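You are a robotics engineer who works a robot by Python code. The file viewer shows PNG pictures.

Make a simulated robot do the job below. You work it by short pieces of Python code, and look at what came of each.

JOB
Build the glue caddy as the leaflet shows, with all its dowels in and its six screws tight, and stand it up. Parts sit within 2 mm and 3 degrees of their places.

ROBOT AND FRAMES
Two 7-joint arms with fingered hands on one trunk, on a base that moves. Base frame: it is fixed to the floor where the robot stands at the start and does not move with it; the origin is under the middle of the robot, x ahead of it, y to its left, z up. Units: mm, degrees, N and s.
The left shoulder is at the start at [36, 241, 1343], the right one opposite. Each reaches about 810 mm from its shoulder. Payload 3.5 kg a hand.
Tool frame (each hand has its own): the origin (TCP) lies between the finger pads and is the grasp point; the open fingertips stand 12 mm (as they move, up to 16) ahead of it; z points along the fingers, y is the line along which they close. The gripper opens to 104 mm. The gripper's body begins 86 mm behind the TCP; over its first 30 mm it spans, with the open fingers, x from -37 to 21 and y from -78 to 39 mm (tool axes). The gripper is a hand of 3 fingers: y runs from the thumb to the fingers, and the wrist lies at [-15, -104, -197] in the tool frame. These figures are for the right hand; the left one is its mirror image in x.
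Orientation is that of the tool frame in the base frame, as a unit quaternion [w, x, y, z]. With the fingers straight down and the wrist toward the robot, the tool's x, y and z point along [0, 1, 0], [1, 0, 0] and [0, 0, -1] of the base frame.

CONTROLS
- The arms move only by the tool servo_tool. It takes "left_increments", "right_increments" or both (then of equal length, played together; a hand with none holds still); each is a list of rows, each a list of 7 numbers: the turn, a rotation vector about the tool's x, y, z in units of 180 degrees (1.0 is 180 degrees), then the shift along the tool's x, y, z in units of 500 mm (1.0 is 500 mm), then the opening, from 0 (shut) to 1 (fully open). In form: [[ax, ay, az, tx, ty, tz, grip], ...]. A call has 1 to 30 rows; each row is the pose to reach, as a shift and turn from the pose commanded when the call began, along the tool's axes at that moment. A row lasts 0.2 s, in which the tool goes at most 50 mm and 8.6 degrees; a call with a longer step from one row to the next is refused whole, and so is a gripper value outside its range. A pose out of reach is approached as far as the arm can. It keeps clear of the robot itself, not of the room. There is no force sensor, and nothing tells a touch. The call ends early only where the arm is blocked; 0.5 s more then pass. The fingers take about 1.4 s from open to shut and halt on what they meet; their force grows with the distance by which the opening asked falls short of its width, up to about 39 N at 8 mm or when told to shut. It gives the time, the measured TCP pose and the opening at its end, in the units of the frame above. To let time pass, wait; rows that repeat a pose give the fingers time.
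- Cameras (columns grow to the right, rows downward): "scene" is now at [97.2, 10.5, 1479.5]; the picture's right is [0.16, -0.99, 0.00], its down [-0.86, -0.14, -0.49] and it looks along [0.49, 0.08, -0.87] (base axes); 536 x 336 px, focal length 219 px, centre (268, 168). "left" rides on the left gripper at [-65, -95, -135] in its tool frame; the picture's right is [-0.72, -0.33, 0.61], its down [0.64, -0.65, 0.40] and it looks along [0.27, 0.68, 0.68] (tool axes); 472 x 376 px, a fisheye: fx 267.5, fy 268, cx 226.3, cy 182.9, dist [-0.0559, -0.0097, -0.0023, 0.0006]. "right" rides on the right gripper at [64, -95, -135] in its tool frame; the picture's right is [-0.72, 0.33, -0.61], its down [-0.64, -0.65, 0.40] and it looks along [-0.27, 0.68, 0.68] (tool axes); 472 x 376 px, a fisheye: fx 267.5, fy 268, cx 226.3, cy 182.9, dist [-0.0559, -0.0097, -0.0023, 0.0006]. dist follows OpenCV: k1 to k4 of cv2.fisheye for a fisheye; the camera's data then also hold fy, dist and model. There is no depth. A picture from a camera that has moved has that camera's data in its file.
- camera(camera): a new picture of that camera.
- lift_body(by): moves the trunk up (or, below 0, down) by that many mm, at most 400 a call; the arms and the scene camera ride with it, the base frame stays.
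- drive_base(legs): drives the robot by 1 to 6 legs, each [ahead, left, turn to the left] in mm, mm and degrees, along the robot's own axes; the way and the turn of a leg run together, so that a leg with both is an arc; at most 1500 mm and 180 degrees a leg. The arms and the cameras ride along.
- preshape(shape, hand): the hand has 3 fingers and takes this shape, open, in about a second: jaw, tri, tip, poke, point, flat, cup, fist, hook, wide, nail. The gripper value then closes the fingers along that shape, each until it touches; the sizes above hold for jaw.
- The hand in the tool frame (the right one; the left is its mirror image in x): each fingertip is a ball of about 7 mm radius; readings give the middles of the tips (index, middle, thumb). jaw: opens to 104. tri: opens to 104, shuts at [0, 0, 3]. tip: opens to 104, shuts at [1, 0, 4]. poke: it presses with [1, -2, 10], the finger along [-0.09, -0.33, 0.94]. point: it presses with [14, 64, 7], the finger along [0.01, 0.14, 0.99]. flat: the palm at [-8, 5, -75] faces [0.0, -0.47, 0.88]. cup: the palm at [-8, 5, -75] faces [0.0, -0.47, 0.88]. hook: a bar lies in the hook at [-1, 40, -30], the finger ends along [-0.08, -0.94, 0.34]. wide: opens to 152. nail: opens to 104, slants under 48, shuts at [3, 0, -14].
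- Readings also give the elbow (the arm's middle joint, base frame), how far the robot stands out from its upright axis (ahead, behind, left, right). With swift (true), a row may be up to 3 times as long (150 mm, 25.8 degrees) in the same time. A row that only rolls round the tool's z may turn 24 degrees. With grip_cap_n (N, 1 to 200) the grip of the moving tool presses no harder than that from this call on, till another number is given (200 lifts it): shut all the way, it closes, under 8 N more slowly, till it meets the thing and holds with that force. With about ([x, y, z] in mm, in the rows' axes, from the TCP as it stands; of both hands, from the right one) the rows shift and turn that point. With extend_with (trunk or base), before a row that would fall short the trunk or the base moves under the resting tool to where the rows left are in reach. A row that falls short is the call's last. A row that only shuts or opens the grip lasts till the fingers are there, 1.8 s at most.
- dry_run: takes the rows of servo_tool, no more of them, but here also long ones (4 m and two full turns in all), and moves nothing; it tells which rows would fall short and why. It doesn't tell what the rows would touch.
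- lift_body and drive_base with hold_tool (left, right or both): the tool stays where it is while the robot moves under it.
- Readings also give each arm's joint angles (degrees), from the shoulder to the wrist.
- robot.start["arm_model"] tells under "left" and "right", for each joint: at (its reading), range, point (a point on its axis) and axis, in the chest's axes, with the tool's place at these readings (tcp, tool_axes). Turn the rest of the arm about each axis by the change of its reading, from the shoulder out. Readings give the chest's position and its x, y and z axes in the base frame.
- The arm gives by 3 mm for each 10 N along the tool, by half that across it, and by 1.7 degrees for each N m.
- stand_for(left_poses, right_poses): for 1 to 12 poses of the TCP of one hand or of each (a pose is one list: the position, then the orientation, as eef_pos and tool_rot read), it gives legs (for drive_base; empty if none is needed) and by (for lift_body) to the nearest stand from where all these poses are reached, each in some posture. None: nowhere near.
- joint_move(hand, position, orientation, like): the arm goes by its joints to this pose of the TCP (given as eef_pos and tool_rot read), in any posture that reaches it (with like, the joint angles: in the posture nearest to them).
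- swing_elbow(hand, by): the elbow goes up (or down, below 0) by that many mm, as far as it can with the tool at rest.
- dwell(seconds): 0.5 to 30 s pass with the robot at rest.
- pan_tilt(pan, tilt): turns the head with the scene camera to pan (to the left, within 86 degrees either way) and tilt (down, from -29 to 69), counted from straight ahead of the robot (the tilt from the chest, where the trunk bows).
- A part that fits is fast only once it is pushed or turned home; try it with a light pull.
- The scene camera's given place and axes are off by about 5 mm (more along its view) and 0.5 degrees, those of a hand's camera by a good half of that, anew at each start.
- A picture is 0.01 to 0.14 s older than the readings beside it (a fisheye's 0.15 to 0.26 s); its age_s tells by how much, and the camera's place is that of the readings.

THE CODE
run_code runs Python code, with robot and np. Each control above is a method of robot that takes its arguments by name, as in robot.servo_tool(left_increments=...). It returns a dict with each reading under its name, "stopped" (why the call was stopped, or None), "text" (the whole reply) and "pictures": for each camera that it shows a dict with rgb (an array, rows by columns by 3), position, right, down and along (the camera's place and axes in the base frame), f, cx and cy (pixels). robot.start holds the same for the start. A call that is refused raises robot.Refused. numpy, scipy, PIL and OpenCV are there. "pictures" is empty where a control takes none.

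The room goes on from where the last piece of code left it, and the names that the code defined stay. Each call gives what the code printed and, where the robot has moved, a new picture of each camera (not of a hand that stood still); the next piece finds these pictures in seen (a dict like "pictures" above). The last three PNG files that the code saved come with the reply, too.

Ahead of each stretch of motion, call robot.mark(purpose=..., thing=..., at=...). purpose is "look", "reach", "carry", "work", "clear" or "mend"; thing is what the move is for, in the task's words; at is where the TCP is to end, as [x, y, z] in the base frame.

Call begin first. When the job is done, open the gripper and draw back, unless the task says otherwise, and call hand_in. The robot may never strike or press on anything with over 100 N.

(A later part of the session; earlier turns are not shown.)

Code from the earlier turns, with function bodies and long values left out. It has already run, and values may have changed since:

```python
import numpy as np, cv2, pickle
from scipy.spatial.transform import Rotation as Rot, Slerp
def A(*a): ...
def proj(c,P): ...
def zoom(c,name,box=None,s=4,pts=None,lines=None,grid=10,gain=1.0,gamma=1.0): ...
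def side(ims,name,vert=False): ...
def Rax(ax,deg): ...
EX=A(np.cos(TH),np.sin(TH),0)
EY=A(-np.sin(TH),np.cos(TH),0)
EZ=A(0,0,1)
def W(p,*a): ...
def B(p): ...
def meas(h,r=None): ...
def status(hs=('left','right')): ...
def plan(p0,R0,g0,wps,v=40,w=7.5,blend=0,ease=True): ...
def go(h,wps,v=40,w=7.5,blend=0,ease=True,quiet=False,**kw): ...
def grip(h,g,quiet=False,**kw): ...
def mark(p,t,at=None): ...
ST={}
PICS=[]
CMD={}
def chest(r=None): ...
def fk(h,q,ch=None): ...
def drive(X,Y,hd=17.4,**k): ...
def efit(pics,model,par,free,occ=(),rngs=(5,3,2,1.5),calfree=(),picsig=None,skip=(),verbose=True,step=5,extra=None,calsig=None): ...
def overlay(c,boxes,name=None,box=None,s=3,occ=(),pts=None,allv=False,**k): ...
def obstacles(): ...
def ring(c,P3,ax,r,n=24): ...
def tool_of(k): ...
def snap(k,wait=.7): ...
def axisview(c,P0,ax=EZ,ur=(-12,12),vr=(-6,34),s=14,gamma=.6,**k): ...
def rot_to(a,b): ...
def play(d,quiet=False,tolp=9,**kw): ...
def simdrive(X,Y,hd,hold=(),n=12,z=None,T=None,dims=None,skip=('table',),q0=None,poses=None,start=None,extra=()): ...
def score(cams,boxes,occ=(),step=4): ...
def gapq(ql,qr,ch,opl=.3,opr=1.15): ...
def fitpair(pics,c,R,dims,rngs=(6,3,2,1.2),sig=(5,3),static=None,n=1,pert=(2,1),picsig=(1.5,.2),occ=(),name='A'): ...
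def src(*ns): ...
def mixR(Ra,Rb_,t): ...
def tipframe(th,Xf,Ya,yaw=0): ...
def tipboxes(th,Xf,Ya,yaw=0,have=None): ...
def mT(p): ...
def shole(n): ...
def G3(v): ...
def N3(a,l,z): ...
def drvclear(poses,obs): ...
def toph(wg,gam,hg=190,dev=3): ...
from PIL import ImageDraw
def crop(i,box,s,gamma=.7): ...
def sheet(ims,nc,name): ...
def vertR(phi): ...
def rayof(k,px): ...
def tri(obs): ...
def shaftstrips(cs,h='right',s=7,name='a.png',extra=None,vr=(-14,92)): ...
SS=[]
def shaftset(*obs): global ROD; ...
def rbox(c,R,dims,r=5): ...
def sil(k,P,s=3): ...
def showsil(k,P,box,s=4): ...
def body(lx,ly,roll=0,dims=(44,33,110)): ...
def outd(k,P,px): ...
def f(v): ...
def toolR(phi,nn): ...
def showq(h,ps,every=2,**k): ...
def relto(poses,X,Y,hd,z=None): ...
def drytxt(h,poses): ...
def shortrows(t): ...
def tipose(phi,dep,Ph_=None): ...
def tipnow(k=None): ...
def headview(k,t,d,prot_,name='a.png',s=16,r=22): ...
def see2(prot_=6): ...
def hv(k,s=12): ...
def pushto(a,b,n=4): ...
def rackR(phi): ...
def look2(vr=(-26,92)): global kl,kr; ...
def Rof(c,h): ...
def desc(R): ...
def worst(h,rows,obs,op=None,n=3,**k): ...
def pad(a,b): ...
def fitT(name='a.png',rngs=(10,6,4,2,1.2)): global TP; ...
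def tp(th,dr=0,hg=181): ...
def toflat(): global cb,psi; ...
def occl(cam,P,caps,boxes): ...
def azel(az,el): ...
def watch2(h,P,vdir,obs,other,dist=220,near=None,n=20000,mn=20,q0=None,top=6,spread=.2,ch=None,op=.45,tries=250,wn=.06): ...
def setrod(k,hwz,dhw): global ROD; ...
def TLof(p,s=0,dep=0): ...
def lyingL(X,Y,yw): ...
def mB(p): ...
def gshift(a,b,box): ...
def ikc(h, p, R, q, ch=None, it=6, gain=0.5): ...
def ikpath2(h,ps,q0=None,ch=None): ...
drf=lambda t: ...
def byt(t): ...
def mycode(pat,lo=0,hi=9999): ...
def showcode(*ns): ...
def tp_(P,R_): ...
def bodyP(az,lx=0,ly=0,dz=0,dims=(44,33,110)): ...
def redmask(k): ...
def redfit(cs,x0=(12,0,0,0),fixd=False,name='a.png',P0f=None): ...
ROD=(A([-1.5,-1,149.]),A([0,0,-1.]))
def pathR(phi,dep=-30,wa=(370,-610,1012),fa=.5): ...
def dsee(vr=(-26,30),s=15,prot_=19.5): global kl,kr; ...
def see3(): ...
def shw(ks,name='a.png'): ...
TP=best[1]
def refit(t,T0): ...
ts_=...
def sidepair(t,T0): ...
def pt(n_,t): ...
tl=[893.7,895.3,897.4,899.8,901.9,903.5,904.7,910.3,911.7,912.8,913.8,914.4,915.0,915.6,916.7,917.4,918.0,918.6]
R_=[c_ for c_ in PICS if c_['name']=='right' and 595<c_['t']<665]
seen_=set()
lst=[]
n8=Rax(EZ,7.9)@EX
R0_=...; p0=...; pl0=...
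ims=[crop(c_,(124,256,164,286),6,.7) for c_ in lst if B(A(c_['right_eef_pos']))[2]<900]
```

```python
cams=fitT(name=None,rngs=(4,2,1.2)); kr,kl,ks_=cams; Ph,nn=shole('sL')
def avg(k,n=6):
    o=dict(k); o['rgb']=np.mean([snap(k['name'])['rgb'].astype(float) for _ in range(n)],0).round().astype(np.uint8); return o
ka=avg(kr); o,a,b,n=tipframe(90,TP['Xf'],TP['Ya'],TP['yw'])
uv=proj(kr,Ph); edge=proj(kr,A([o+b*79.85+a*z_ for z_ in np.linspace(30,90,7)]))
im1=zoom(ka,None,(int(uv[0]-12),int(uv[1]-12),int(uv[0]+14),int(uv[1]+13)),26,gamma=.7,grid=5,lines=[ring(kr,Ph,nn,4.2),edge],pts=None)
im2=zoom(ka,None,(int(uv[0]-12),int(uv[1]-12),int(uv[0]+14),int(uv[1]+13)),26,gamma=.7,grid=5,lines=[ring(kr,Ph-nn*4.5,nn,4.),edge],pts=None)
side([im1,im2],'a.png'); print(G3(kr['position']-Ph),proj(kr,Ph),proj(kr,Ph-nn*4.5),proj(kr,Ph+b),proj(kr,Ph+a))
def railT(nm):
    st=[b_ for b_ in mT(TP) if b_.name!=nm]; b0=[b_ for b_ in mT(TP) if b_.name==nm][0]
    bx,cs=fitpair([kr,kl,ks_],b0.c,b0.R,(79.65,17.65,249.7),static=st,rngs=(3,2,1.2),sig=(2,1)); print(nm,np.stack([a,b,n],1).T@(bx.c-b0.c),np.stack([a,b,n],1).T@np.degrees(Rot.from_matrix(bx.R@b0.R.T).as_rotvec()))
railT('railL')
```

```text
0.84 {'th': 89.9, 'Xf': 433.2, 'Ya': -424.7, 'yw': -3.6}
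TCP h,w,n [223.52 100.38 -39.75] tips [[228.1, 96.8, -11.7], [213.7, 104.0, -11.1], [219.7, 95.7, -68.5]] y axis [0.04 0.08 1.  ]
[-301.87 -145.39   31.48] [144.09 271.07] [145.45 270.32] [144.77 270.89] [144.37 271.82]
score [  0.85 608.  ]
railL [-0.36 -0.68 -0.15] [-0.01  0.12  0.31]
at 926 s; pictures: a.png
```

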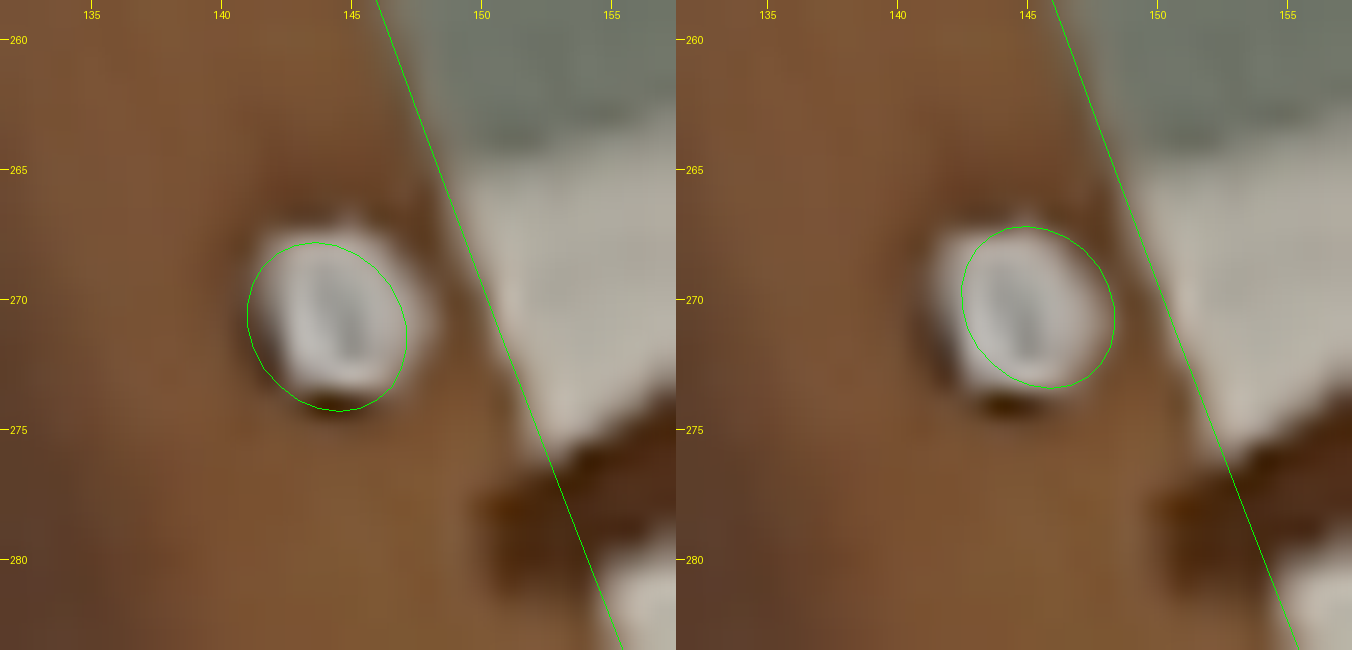

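```python
VOL=tool_of(kl)[0]-meas('left')[0]; tb=tipboxes(90,TP['Xf'],TP['Ya'],TP['yw']); obsA=[o_ for o_ in obstacles() if o_.name!='red']+tb
pl,Rl=CMD['left']; qr=A(ST['r']['right_joint angles'])
for gam,dev in ((15,0),(30,0),(25,-8)):
    pT_,RT_=toph(3,gam,hg=185,dev=dev); pT_=pT_-VOL
    psL=plan(pl,Rl,.42,[(pT_+EZ*48-nn*12+np.cross(EZ,nn)*35,mixR(Rl,RT_,.7),.42),(pT_-RT_[:,2]*42,RT_,.42),(pT_,RT_,.42)],blend=12,v=20,w=6)
    rr=ikpath2('left',psL); q=rr[-1][0]
    print(gam,dev,worst('left',psL,obsA,n=3),shortrows(drytxt('left',psL+[(pT_+EX*45,RT_,0)])),q.round(),B(fk('left',q)[2][3]).round(),gapq(q,qr,chest(),.2,.35)[0])
    simdrive(-138+170,-425,16.2,q0={'left':q},skip=('red',))
# wall: where it meets the floor/left wall is hidden; use the bench's back edge in the head picture
zoom(ks_,'a.png',(200,0,380,100),6,gamma=.8,lines=[proj(ks_,A([W(887,y_,800) for y_ in (-200,-800)]))])
```

```text
15 0 (np.float64(0.1), 34, [(1, 'thumb', 'side'), (12, 'fing', 'side'), (28, 'palm', 'side')]) ok [ 79.  21. -75.  89.  45. -69.  70.] [ 203. -109. 1145.] (198, 'thumb', 'thumb')
left (71, 'fore', 'leaf', 1.0) part (999,) ik 0 margin 999 end [ 612. -422.  988.]
right (10, 'fing', 'table', 0.42) part (999,) ik 0 margin 999 end [ 430. -371.  867.]
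30 0 (np.float64(0.2), 37, [(1, 'thumb', 'side'), (9, 'fing', 'side'), (17, 'palm', 'side')]) ok [ 69.  26. -65.  92.  47. -59.  69.] [ 180.  -82. 1106.] (196, 'thumb', 'thumb')
left (43, 'fore', 'leaf', 1.0) part (999,) ik 0 margin 999 end [ 612. -421.  988.]
right (10, 'fing', 'table', 0.42) part (999,) ik 0 margin 999 end [ 430. -371.  867.]
25 -8 (np.float64(0.2), 36, [(4, 'thumb', 'side'), (7, 'fing', 'side'), (22, 'palm', 'side')]) ok [ 66.  25. -65.  98.  32. -64.  75.] [ 175.  -88. 1092.] (193, 'thumb', 'thumb')
left (52, 'fore', 'leaf', 1.0) part (999,) ik 0 margin 999 end [ 612. -421.  988.]
right (10, 'fing', 'table', 0.42) part (999,) ik 0 margin 999 end [ 430. -371.  867.]
at 926 s; pictures: scene, a.png
```

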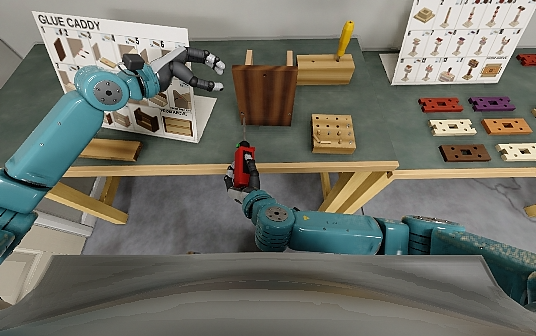

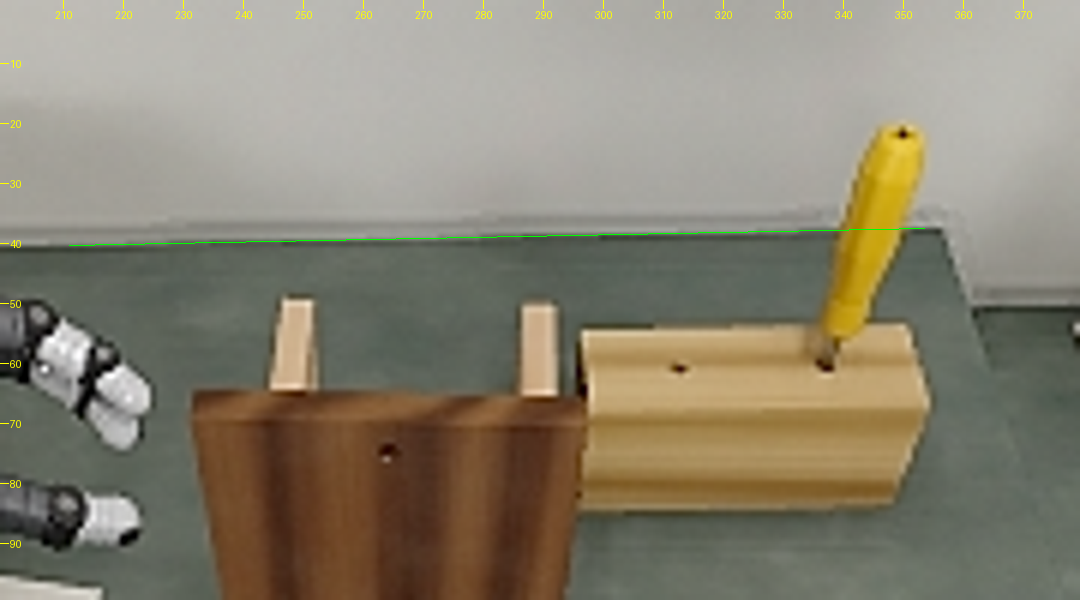

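```python
pT_,RT_=toph(3,15,hg=185,dev=0); pT_=pT_-VOL
psL=plan(pl,Rl,.42,[(pT_+EZ*50-nn*12+np.cross(EZ,nn)*35,mixR(Rl,RT_,.7),.42),(pT_-RT_[:,2]*44,RT_,.42),(pT_,RT_,.42)],blend=10,v=20,w=6)
pc,Rc=CMD['right']; tq=pc+Rc@ROD[0]; print(G3(tq-Ph),G3(-Rc@ROD[1]*100))
Rn=toolR(65,EX); pn=W(B(tq)[0]-4,B(tq)[1],866)-Rn@ROD[0]
psR=plan(pc,Rc,0,[(pn,Rn,0)],v=5,w=3); print(len(psL),len(psR),shortrows(drytxt('right',psR)),worst('right',psR,obsA,op=.35))
assert shortrows(drytxt('right',psR))=='ok'
a_,b_=pad(psL,psR)
mark('reach','caddy side',pT_)
play({'left':a_,'right':b_},grip_cap_n=25)
cams=fitT(name='a.png',rngs=(4,2,1.2)); kr,kl,ks_=cams
```

```text
[-27.9  -16.21   6.2 ] [99.62  8.63 -1.25]
13 8 ok (np.float64(0.1), 34, [(62, 'fing', 'table'), (83, 'thumb', 'table'), (114, 'palm', 'table')])
left bench [ 442.28 -423.54  988.2 ] off [ 0.35 -1.47 -0.13] ang [-0.09 -0.1   0.22] open 41.9 q [67.6, 16.4, -59.4, 89.2, 36.3, -77.2, 61.5] elbow [ 191. -130. 1098.]
right bench [ 255.2  -367.11  867.3 ] off [-0.43  0.13 -0.82] ang [-0.36  0.07  0.4 ] open 33.3 q [25.1, 17.0, -81.2, 108.8, -40.7, -51.8, -39.9] elbow [  13. -732.  946.]
t 929.9 robot bench [-138.41 -425.27] head 16.2 chest z 1228.3 stopped None
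0.8 {'th': 89.9, 'Xf': 433.6, 'Ya': -425.1, 'yw': -3.6}
TCP h,w,n [188.11   2.51   9.2 ] tips [[186.0, -4.1, 37.0], [181.7, 11.4, 37.6], [184.9, 1.6, -19.3]] y axis [ 0. -0.  1.]
at 930 s; pictures: scene, right, left, a.png
```

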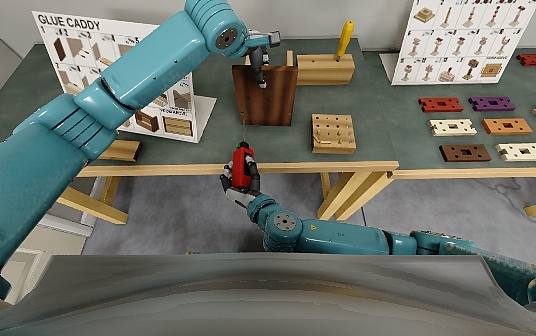

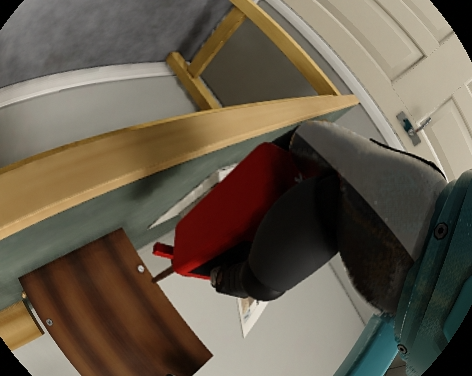

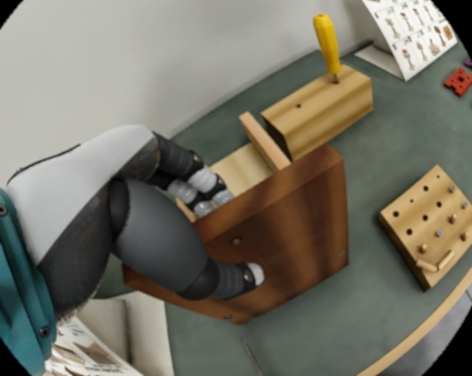

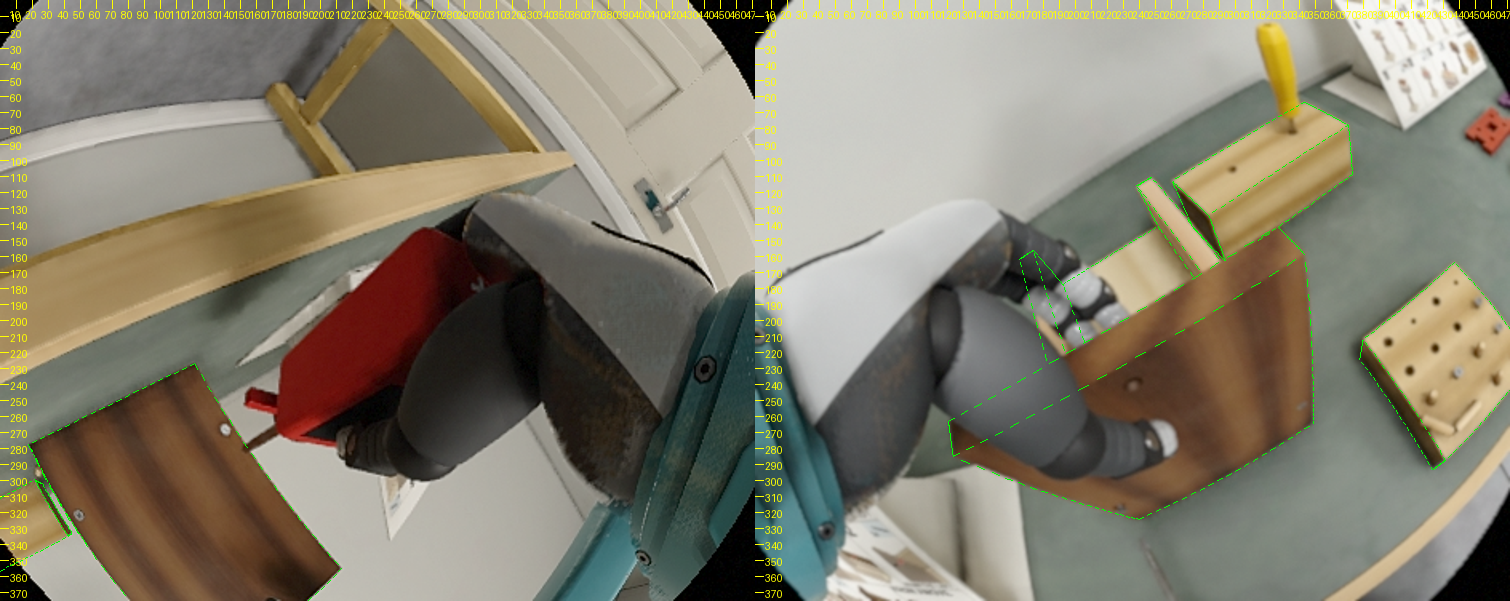

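```python
Ph,nn=shole('sL'); kla=avg(kl); kra=avg(kr)
ims=[axisview(kla,shole(nm)[0],-nn,ur=(-10,10),vr=(-8,12),s=22,lines=[A([shole(nm)[0]-np.cross(EZ,nn)*6,shole(nm)[0]+np.cross(EZ,nn)*6])])[0] for nm in ('sL','sR')]
for nm in ('sL','sR'):
    uv=proj(kr,shole(nm)[0]); ims.append(zoom(kra,None,(int(uv[0]-8),int(uv[1]-8),int(uv[0]+10),int(uv[1]+10)),24,gamma=.8,grid=5,lines=[ring(kr,shole(nm)[0],nn,4.2)]))
side(ims,'a.png'); print([G3(kl['position']-shole(nm)[0]) for nm in ('sL','sR')],G3(kr['position']-Ph),proj(kr,Ph),proj(kr,Ph-nn*4.5))
uv=proj(kr,W(540,-517,804)); zoom(kra,'b.png',(5,262,60,330),10,gamma=.8,pts=[W(526,-515.5,804),W(557,-519,804)])
```

```text
[array([-85.6 , -98.43, 275.27]), array([-85.6 ,  43.57, 275.27])] [-308.32 -142.22    3.52] [139.88 268.73] [141.09 267.94]
at 930 s; pictures: a.png, b.png
```

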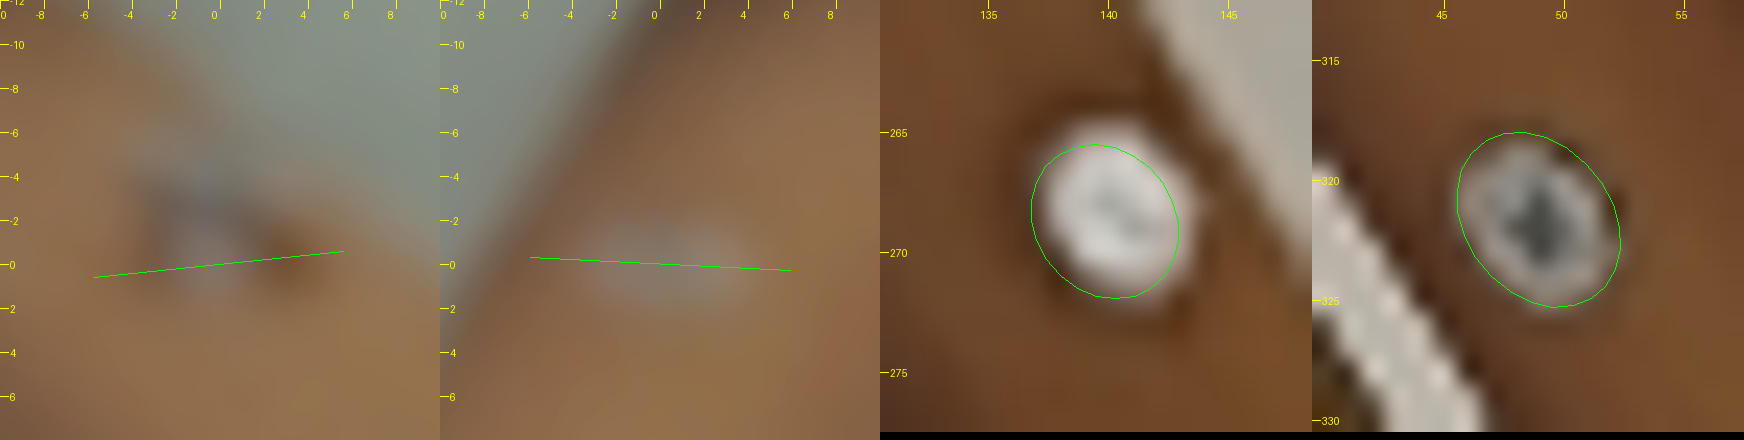

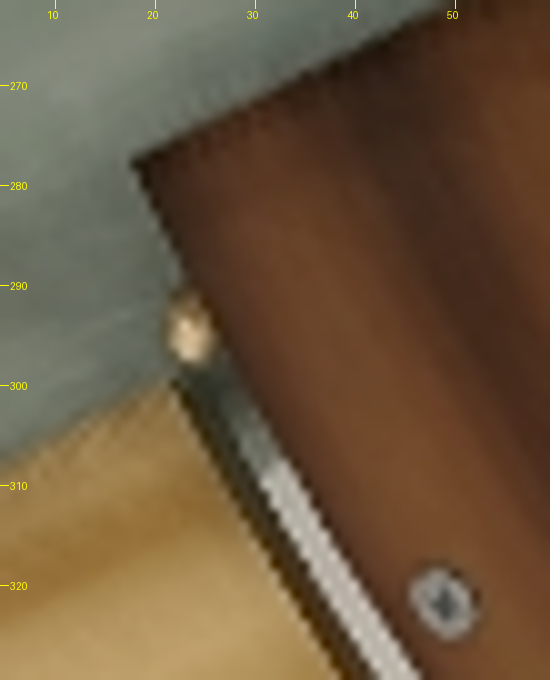

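```python
grip('left',0,grip_cap_n=200,quiet=True)
pl,Rl=CMD['left']; Rl2=Rax(EZ,5.5)@Rl; p2=pl+EX*38+EY*5
mark('carry','caddy',pl+EX*208)
go('left',[(p2,Rl2,0)],v=8,w=1.5)
TP.update(Xf=TP['Xf']+38,Ya=TP['Ya']+5,yw=0); cams=fitT(name=None); kr,kl,ks_=cams
```

```text
left bench [ 478.62 -417.95  987.9 ] off [-1.31 -0.88 -0.43] ang [-0.12  0.23 -0.21] open 8.8 q [69.9, 12.7, -58.5, 78.8, 34.9, -75.3, 61.3] elbow [ 200. -149. 1107.]
t 933.5 robot bench [-138.41 -425.27] head 16.2 chest z 1228.3 stopped None
0.82 {'th': 90.0, 'Xf': 467.8, 'Ya': -419.2, 'yw': -4.6}
TCP h,w,n [187.46   1.99  10.55] tips [[185.0, -3.6, 21.5], [181.4, 11.9, 23.2], [184.0, 0.4, -3.8]] y axis [-0.    0.1   0.99]
at 934 s; pictures: scene, left
```

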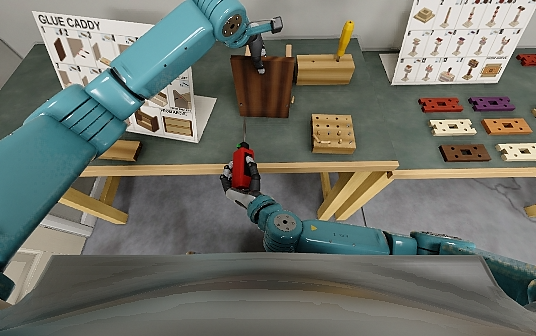

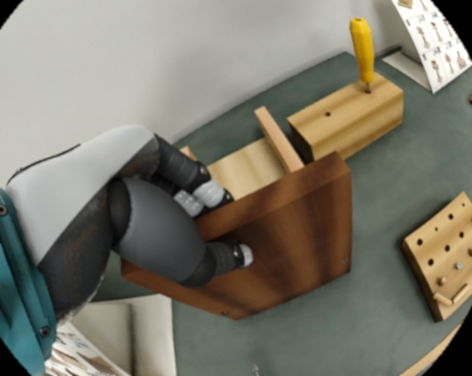

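```python
pl,Rl=CMD['left']; Rl2=Rax(EZ,9)@Rl
rows=[(pl+EX*x,mixR(Rl,Rl2,f_),0) for x,f_ in ((3,.35),(9,.7),(18,1),(28,1),(37,1),(42,1))]
print(shortrows(drytxt('left',rows)))
play({'left':rows})
TP.update(Xf=TP['Xf']+42,yw=-2); cams=fitT(name=None); kr,kl,ks_=cams
```

```text
ok
left bench [ 521.58 -418.63  986.1 ] off [-0.35 -1.56 -2.23] ang [ 0.02  0.15 -0.19] open 8.4 q [73.4, 5.8, -57.9, 64.1, 30.4, -73.4, 64.6] elbow [ 207. -187. 1121.]
t 935.1 robot bench [-138.41 -425.27] head 16.2 chest z 1228.3 stopped None
0.78 {'th': 90.1, 'Xf': 508.4, 'Ya': -418.5, 'yw': -3.3}
TCP h,w,n [187.55   1.08  11.15] tips [[185.5, -4.8, 22.2], [181.8, 12.1, 23.3], [183.7, -0.3, -3.8]] y axis [-0.    0.24  0.97]
at 935 s; pictures: scene, left
```

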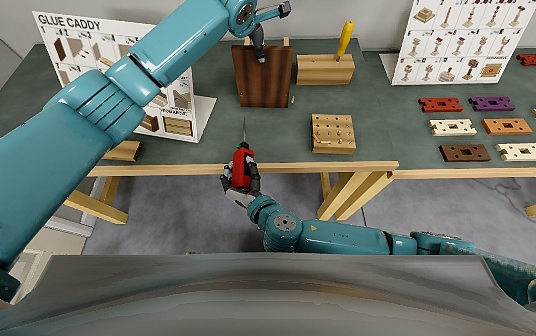

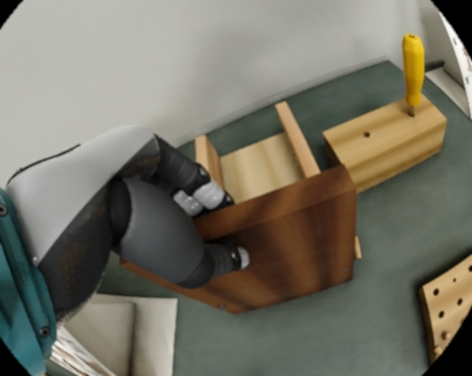

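```python
print(simdrive(-20,-425,16.2,skip=('red',)))
mark('carry','caddy',CMD['left'][0]+EX*118)
drive(-20,-425,16.2)
TP.update(Xf=TP['Xf']+118,yw=0); cams=fitT(name='a.png'); kr,kl,ks_=cams
```

```text
left (82, 'fore', 'leaf', 1.0) part (999,) ik 0 margin 999 end [ 639. -418.  987.]
right (24, 'fing', 'table', 0.67) part (999,) ik 0 margin 999 end [ 373. -367.  867.]
24
left bench [ 636.06 -419.5   987.1 ] off [0. 0. 0.] ang [0. 0. 0.] open 7.7 q [73.2, 5.9, -57.9, 64.5, 30.6, -74.0, 64.8] elbow [ 326. -184. 1120.]
right bench [ 372.54 -367.21  868.5 ] off [0. 0. 0.] ang [0. 0. 0.] open 33.4 q [24.8, 17.1, -81.1, 108.6, -41.3, -51.3, -39.2] elbow [ 130. -728.  947.]
t 936.6 robot bench [ -20.21 -425.63] head 16.1 chest z 1228.2 stopped None
0.6 {'th': 90.5, 'Xf': 623.0, 'Ya': -422.2, 'yw': 4.6}
TCP h,w,n [185.52   1.2   12.19] tips [[184.5, -3.5, 19.8], [181.2, 11.3, 19.7], [182.6, -1.7, -7.2]] y axis [-0.    0.1   0.99]
at 937 s; pictures: scene, right, left, a.png
```

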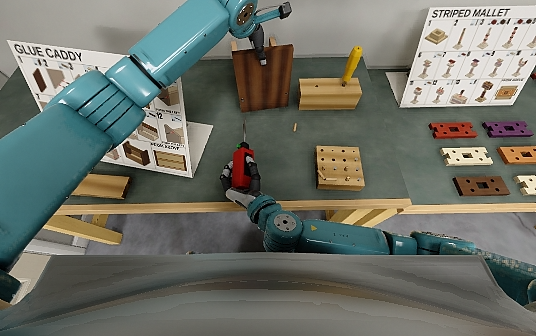

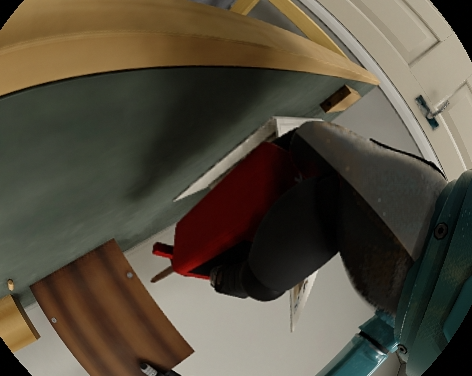

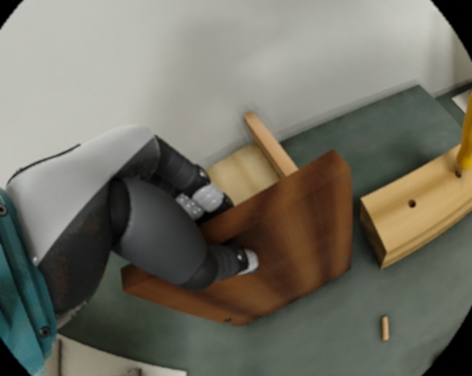

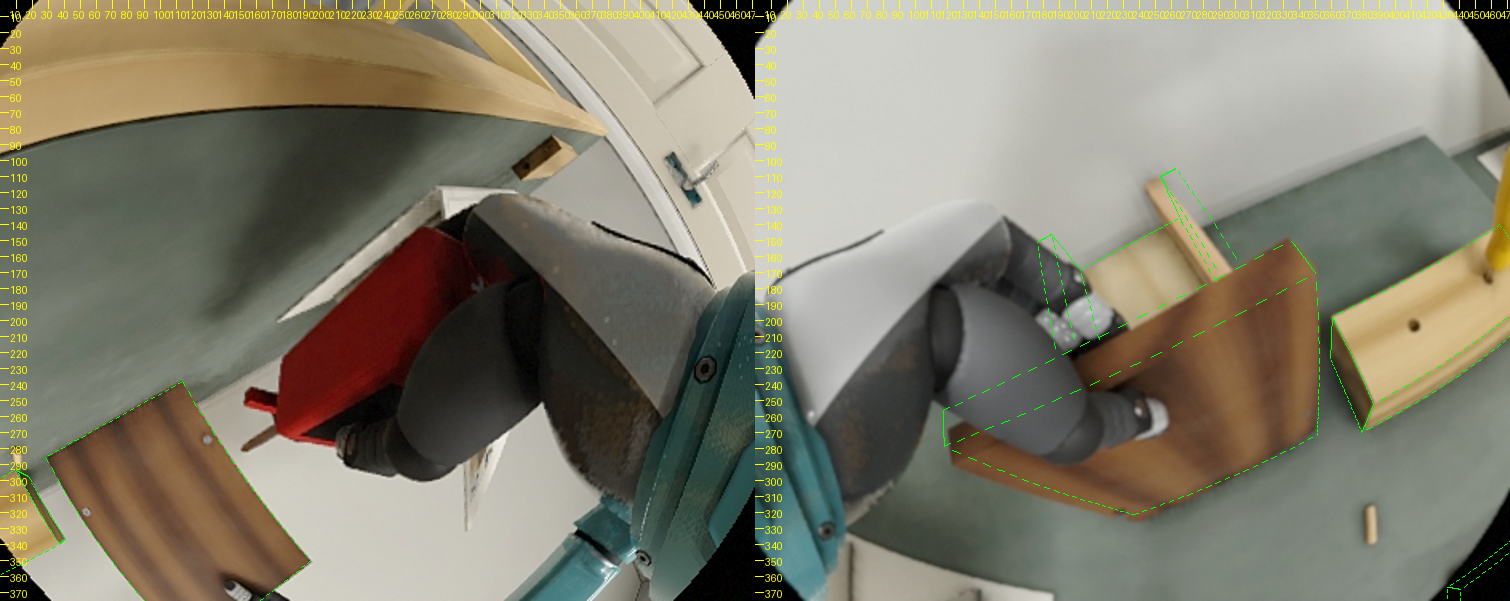

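```python
def multiT(inits,name='a.png'):
    global TP
    pics=[snap(k_) for k_ in ('right','left','scene')]; best=None
    for d_ in inits:
        T0=dict(TP); T0.update(d_)
        T1,_,cams=efit(pics,mT,T0,dict(th=6,Xf=12,Ya=8,yw=5),rngs=(10,6,4,2,1.2),picsig=(1.5,.2),step=4,verbose=False); s_=score(cams,mT(T1))[0]
        print(round(s_,2),{k_:round(float(T1[k_]),1) for k_ in ['th','Xf','Ya','yw']})
        if best is None or s_>best[0]: best=(s_,T1,cams)
    TP=best[1]
    if name: side([overlay(c_,mT(TP),None,s=1.6,gamma=.7) for c_ in best[2][1:]],name)
    return best[2]
cams=multiT([dict(th=90,yw=8),dict(th=90,yw=11,Xf=620)]); kr,kl,ks_=cams
o,a,b,n=tipframe(90,TP['Xf'],TP['Ya'],TP['yw']); print([B(o+n*267.7+b*w_).round(1) for w_ in (-80,80)],ST['r']['left_fingertips'])
```

```text
0.81 {'th': 90.1, 'Xf': 621.1, 'Ya': -423.5, 'yw': 9.0}
0.81 {'th': 90.1, 'Xf': 621.1, 'Ya': -423.5, 'yw': 9.0}
[array([ 898. , -460.6,  800.3]), array([ 873. , -302.6,  800.3])] [[-5.0, 7.1, 2.4], [10.1, 8.5, 1.8], [-0.1, -19.6, 3.1]]
at 937 s; pictures: a.png
```

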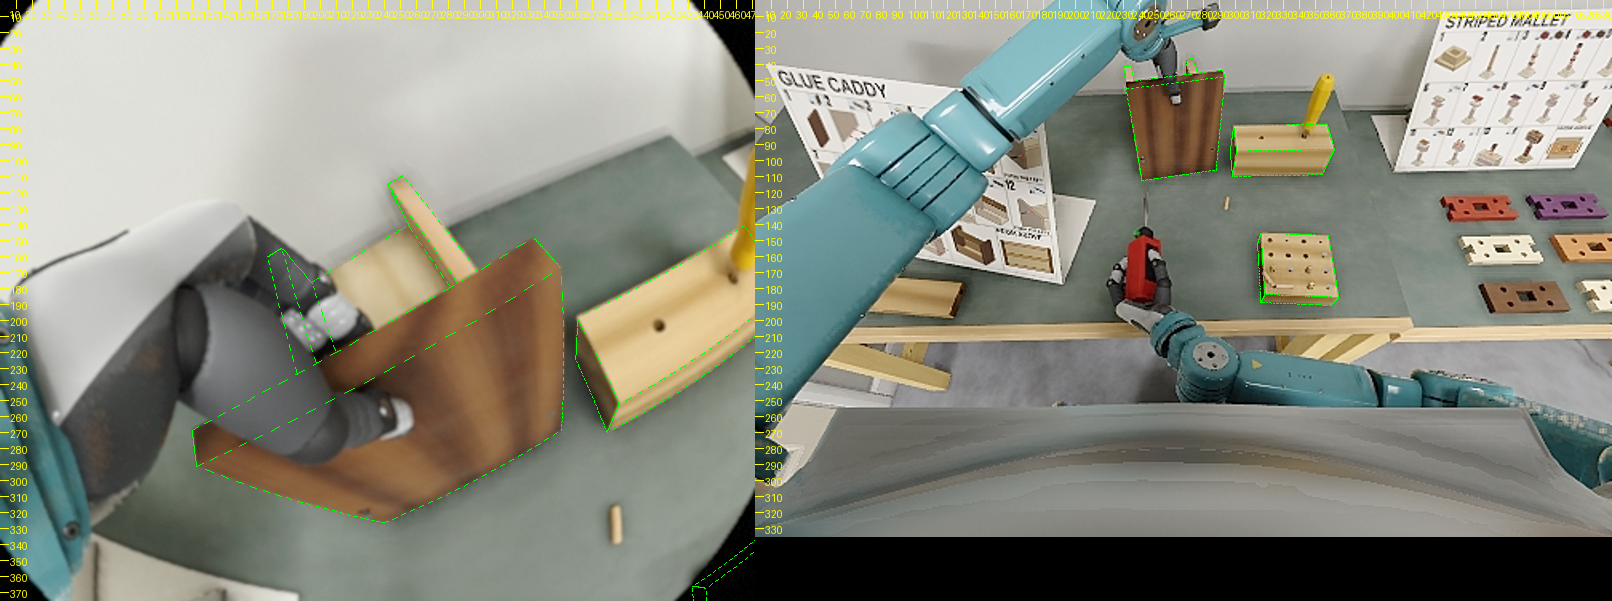

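```python
pl,Rl=CMD['left']; Rl2=Rax(EZ,-18)@Rl
rows=[(pl-EX*5,Rl,0),(pl-EX*10+EY*1,mixR(Rl,Rl2,.2),0),(pl-EX*10+EY*8,mixR(Rl,Rl2,.5),0),(pl-EX*8+EY*16,mixR(Rl,Rl2,.8),0),(pl-EX*6+EY*23,Rl2,0),(pl-EX*4+EY*26,Rl2,0)]
print(shortrows(drytxt('left',rows)))
play({'left':rows})
cams=multiT([dict(yw=2,Ya=-399,Xf=622)],name=None); kr,kl,ks_=cams
o,a,b,n=tipframe(90,TP['Xf'],TP['Ya'],TP['yw']); print([B(o+n*267.7+b*w_).round(1) for w_ in (-80,80)],ST['r']['left_fingertips'])
```

```text
ok
left bench [ 631.63 -393.49  985.3 ] off [-0.42  0.01 -1.8 ] ang [-0.19  0.   -0.08] open 8.4 q [72.0, 12.8, -54.8, 66.7, 44.6, -67.3, 41.2] elbow [ 321. -148. 1119.]
t 938.2 robot bench [ -19.77 -425.56] head 16.1 chest z 1228.7 stopped None
0.81 {'th': 90.0, 'Xf': 618.4, 'Ya': -400.4, 'yw': 3.0}
[array([ 890. , -466.3,  800.3]), array([ 881.6, -306.5,  800.3])] [[-5.1, 10.0, 3.3], [9.1, 8.0, 0.8], [-4.4, -15.1, 3.7]]
at 938 s; pictures: scene, left
```

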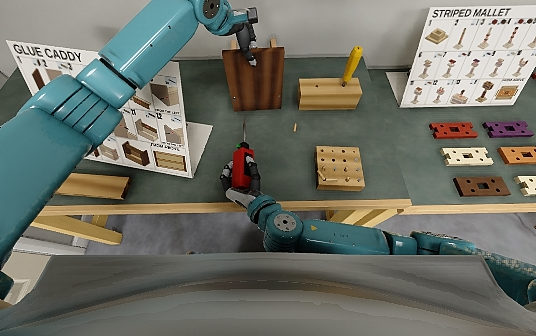

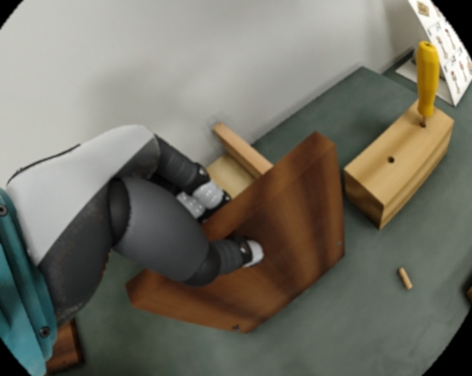

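```python
pl,Rl=CMD['left']
rows=[(pl+EX*x+EY*y,Rl,0) for x,y in ((3,2),(7,5),(10,7.5),(13,9.5),(15,10.5))]
play({'left':rows})
cams=multiT([dict(yw=0,Ya=-390,Xf=630)],name='a.png'); kr,kl,ks_=cams
o,a,b,n=tipframe(90,TP['Xf'],TP['Ya'],TP['yw']); print([B(o+n*267.7+b*w_).round(1) for w_ in (-80,80)],ST['r']['left_fingertips'])
```

```text
left bench [ 644.55 -381.71  987.3 ] off [-2.51  1.29  0.2 ] ang [-0.24  0.51 -0.14] open 7.8 q [73.2, 12.1, -53.9, 61.5, 46.5, -65.7, 37.1] elbow [ 326. -153. 1124.]
t 939.4 robot bench [ -19.86 -425.53] head 16.1 chest z 1228.8 stopped None
0.79 {'th': 90.1, 'Xf': 629.1, 'Ya': -387.1, 'yw': 0.2}
[array([ 897.1, -466. ,  800.3]), array([ 896.4, -306. ,  800.3])] [[-5.0, 8.4, 3.3], [10.2, 6.9, 1.2], [-3.8, -17.4, 3.3]]
at 939 s; pictures: scene, left, a.png
```

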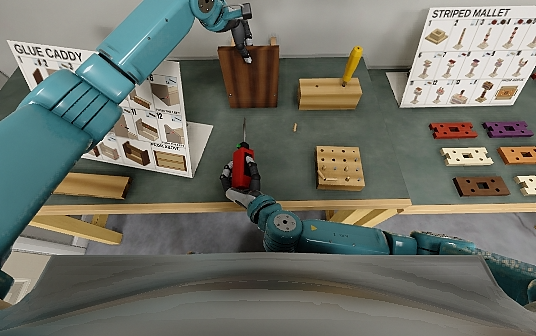

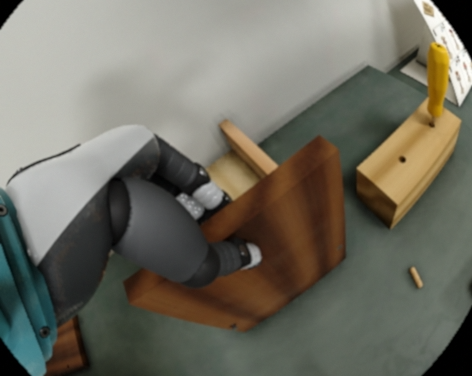

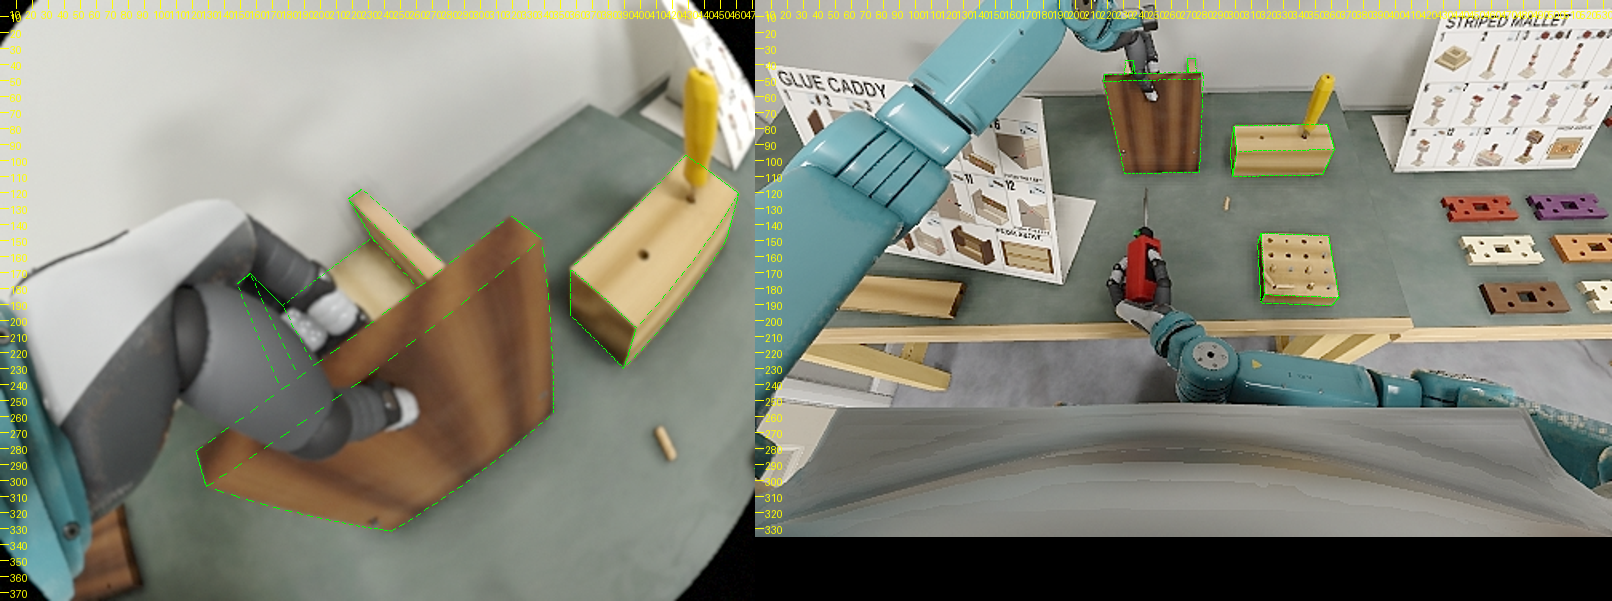

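```python
Ph,nn=shole('sL'); tb=tipboxes(90,TP['Xf'],TP['Ya'],TP['yw']); obsA=[o_ for o_ in obstacles() if o_.name!='red']+tb
VOR=tool_of(kr)[0]-meas('right')[0]; print(B(VOR))
pc,Rc=CMD['right']; Rn=toolR(65,nn); pn=Ph-nn*22-Rn@ROD[0]-VOR+EZ*1
psR=plan(pc,Rc,0,[(pn,Rn,0)],v=20); ext=[(pn+nn*45,Rn,0)]
print(worst('right',psR+ext,obsA,op=.35,n=4),drvclear(psR,obsA),shortrows(drytxt('right',psR+ext)),ikpath2('right',psR+ext)[-1][0].round())
pl,Rl=CMD['left']
mark('work','screw',pn)
play({'right':psR}); play({'left':[(pl-EX*3.5,Rl,0)]},quiet=True)
cams=fitT(name=None,rngs=(4,2,1.2)); kr,kl,ks_=cams; Ph,nn=shole('sL')
t,d=shaftstrips([kr,kl],vr=(-30,80),extra=[Ph,Ph-nn*4.5],s=9); print(G3(t-Ph),G3(-d*100),[(G3(u),G3(c_['position']-t)) for c_,u in SS[:2]])
```

```text
[1.4  1.24 1.33]
(np.float64(0.1), 26, [(26, 'fing', 'table'), (29, 'cam', 'table'), (38, 'palm', 'table'), (41, 'fing', 'leaf')]) [(20, 'side'), (29, 'table'), (38, 'railL'), (54, 'bottom')] ok [ 37.   3. -73.  80. -32. -36. -40.]
right bench [ 457.35 -317.6   859.8 ] off [ 1.16 -0.52 -0.29] ang [ 0.16  0.11 -0.07] open 32.8 q [33.5, 5.3, -77.0, 88.1, -35.1, -42.6, -38.1] elbow [ 180. -668.  961.]
t 941.0 robot bench [ -19.67 -425.59] head 16.1 chest z 1228.7 stopped None
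0.81 {'th': 89.9, 'Xf': 629.5, 'Ya': -385.1, 'yw': -0.2}
TCP h,w,n [186.54   1.86  14.54] tips [[184.5, -4.9, 22.1], [182.1, 11.0, 23.9], [184.4, 1.2, -3.7]] y axis [-0.01 -0.13  0.99]
[-21.63  -4.65   0.07] [100.     0.42  -0.11] [(array([ 0.  , -0.05,  1.  ]), array([-284.82, -110.63,   -5.64])), (array([-0.  ,  0.96,  0.29]), array([-59.46, -82.41, 274.98]))]
at 942 s; pictures: scene, right, a.png
```

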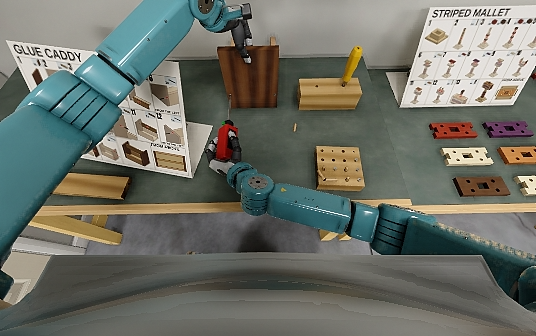

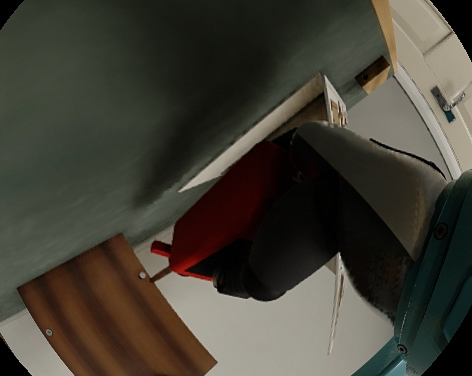

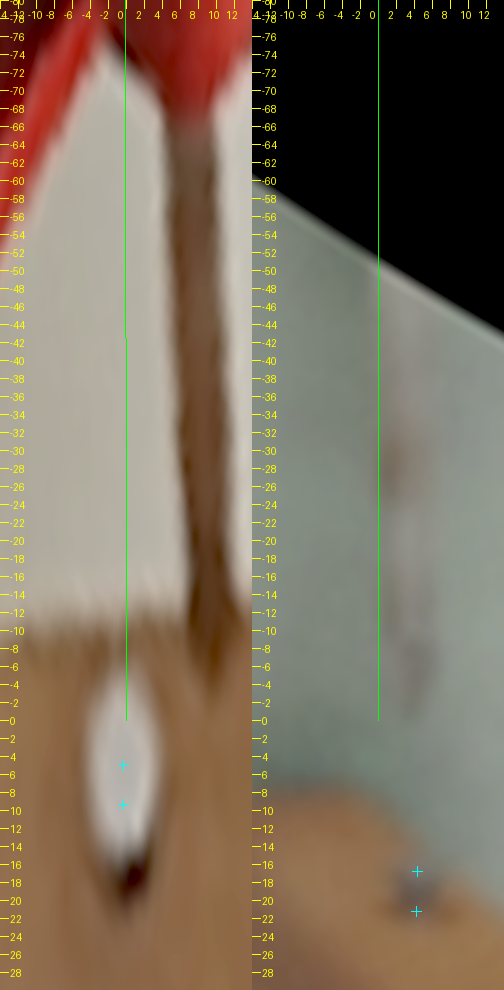

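```python
t,d=shaftset((9.7,6.7,1.5),(3.3,1.5,0)); print(G3(t-Ph),G3(-d*100))
p,R=tool_of(kr)
pc,Rc=CMD['right']; Q=rot_to(-d,nn); Rn=Q@Rc
tgt_=t+N3(13,3.4,-9.4)
pn=pc+(tgt_-Q@(t-p))-p
rowsR=plan(pc,Rc,0,[(pn,Rn,0)],v=5,w=2); print(G3(pn-pc))
play({'right':rowsR})
t,d=dsee(prot_=4.5)
```

```text
ROD [-17.4  -7.6 146.5] [ 0.11  0.03 -0.99]
[-23.29  -4.48   9.83] [99.92  1.18  3.74]
[12.84  5.14 -3.88]
right bench [ 469.08 -311.95  854.8 ] off [ 0.03  0.03 -1.41] ang [ 0.11 -0.03  0.18] open 32.3 q [35.2, 3.5, -76.5, 85.2, -31.3, -42.2, -38.8] elbow [ 184. -661.  966.]
t 943.2 robot bench [ -22.02 -423.07] head 16.4 chest z 1229.7 stopped None
tip [-11.62   0.01   0.65] [100.     0.3    0.14] lag [ 0.03  0.03 -1.41] [[7.9, 22.5, 3.9], [-10.1, 27.9, 4.6], [-15.3, -22.8, 1.3]]
at 943 s; pictures: scene, right, a.png
```

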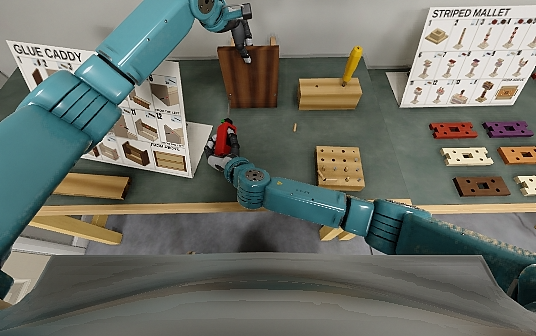

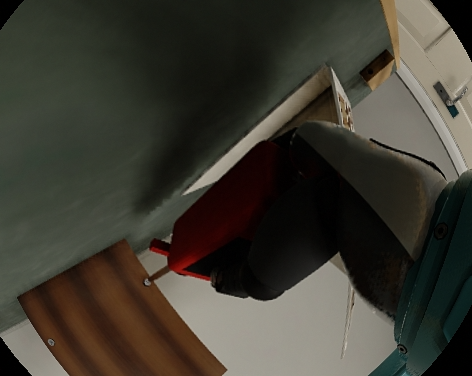

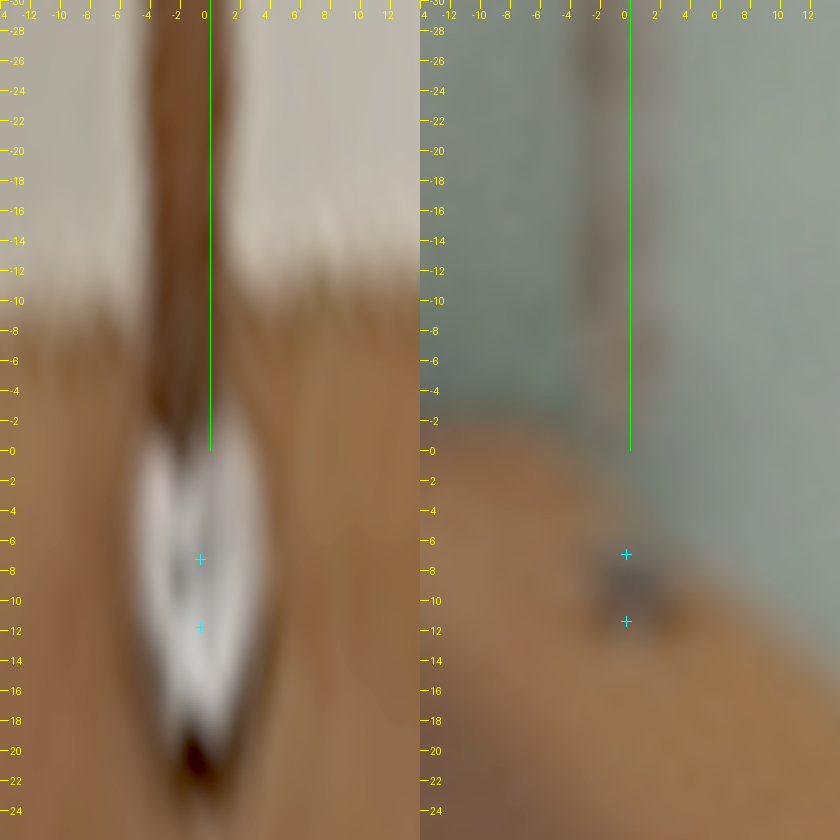

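```python
pc,Rc=CMD['right']
play({'right':[(pc+N3(2.5,.2,1.4),Rc,0),(pc+N3(5.5,.2,1.6),Rc,0)]},quiet=True)
t,d=dsee(prot_=4.5)
```

```text
tip [-5.71  0.47  2.16] [100.     0.31   0.39] lag [ 1.29 -1.   -0.01] [[7.9, 22.5, 3.9], [-10.1, 27.9, 4.6], [-14.3, -22.6, 1.1]]
at 945 s; pictures: scene, right, a.png
```

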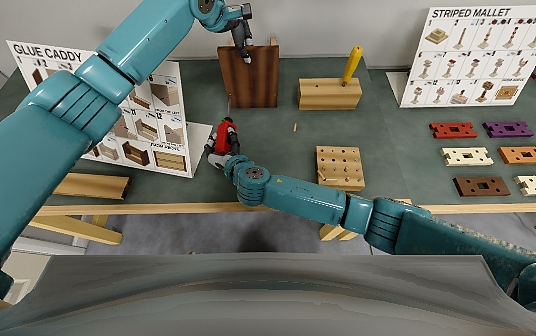

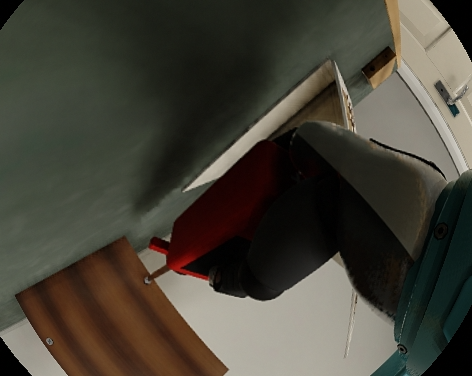

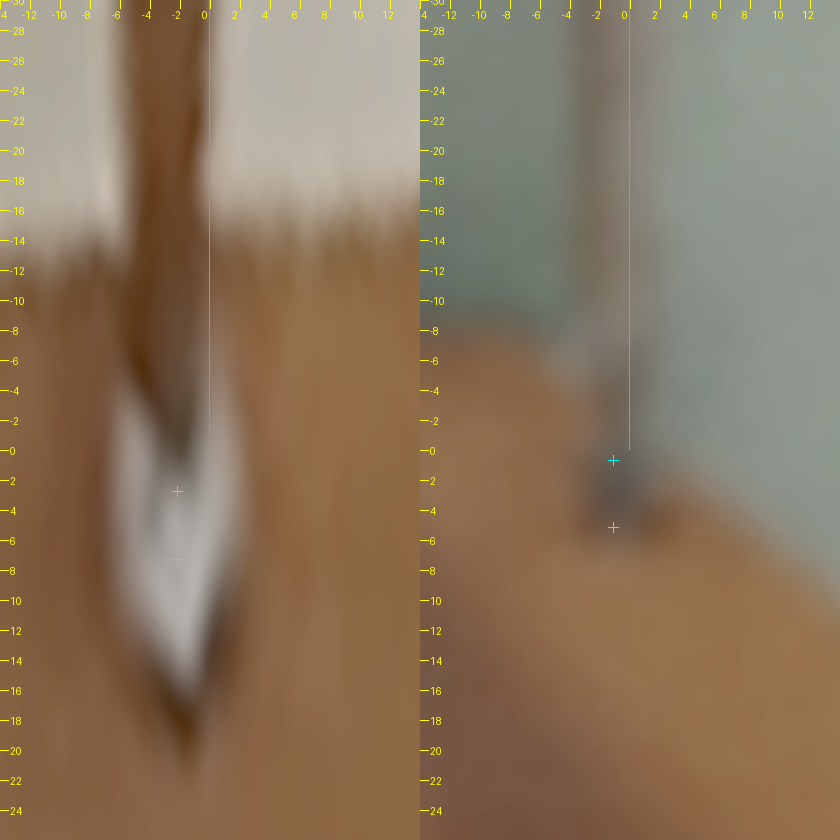

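```python
import time
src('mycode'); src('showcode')
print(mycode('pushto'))
status()
```

```text
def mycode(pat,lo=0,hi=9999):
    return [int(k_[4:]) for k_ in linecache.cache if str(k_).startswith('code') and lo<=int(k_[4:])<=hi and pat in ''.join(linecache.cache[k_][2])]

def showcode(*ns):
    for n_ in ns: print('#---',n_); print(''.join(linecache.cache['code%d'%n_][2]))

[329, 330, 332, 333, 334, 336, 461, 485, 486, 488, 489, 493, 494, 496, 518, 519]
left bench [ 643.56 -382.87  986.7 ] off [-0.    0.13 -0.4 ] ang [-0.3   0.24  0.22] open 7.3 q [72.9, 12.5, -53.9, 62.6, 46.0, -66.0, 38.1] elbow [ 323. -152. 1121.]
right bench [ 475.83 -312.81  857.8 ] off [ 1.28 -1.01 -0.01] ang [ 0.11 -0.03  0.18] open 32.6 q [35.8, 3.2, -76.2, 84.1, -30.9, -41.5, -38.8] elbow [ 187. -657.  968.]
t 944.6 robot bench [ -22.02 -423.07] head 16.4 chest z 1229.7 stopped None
at 945 s; pictures: none, as the robot has not moved
```

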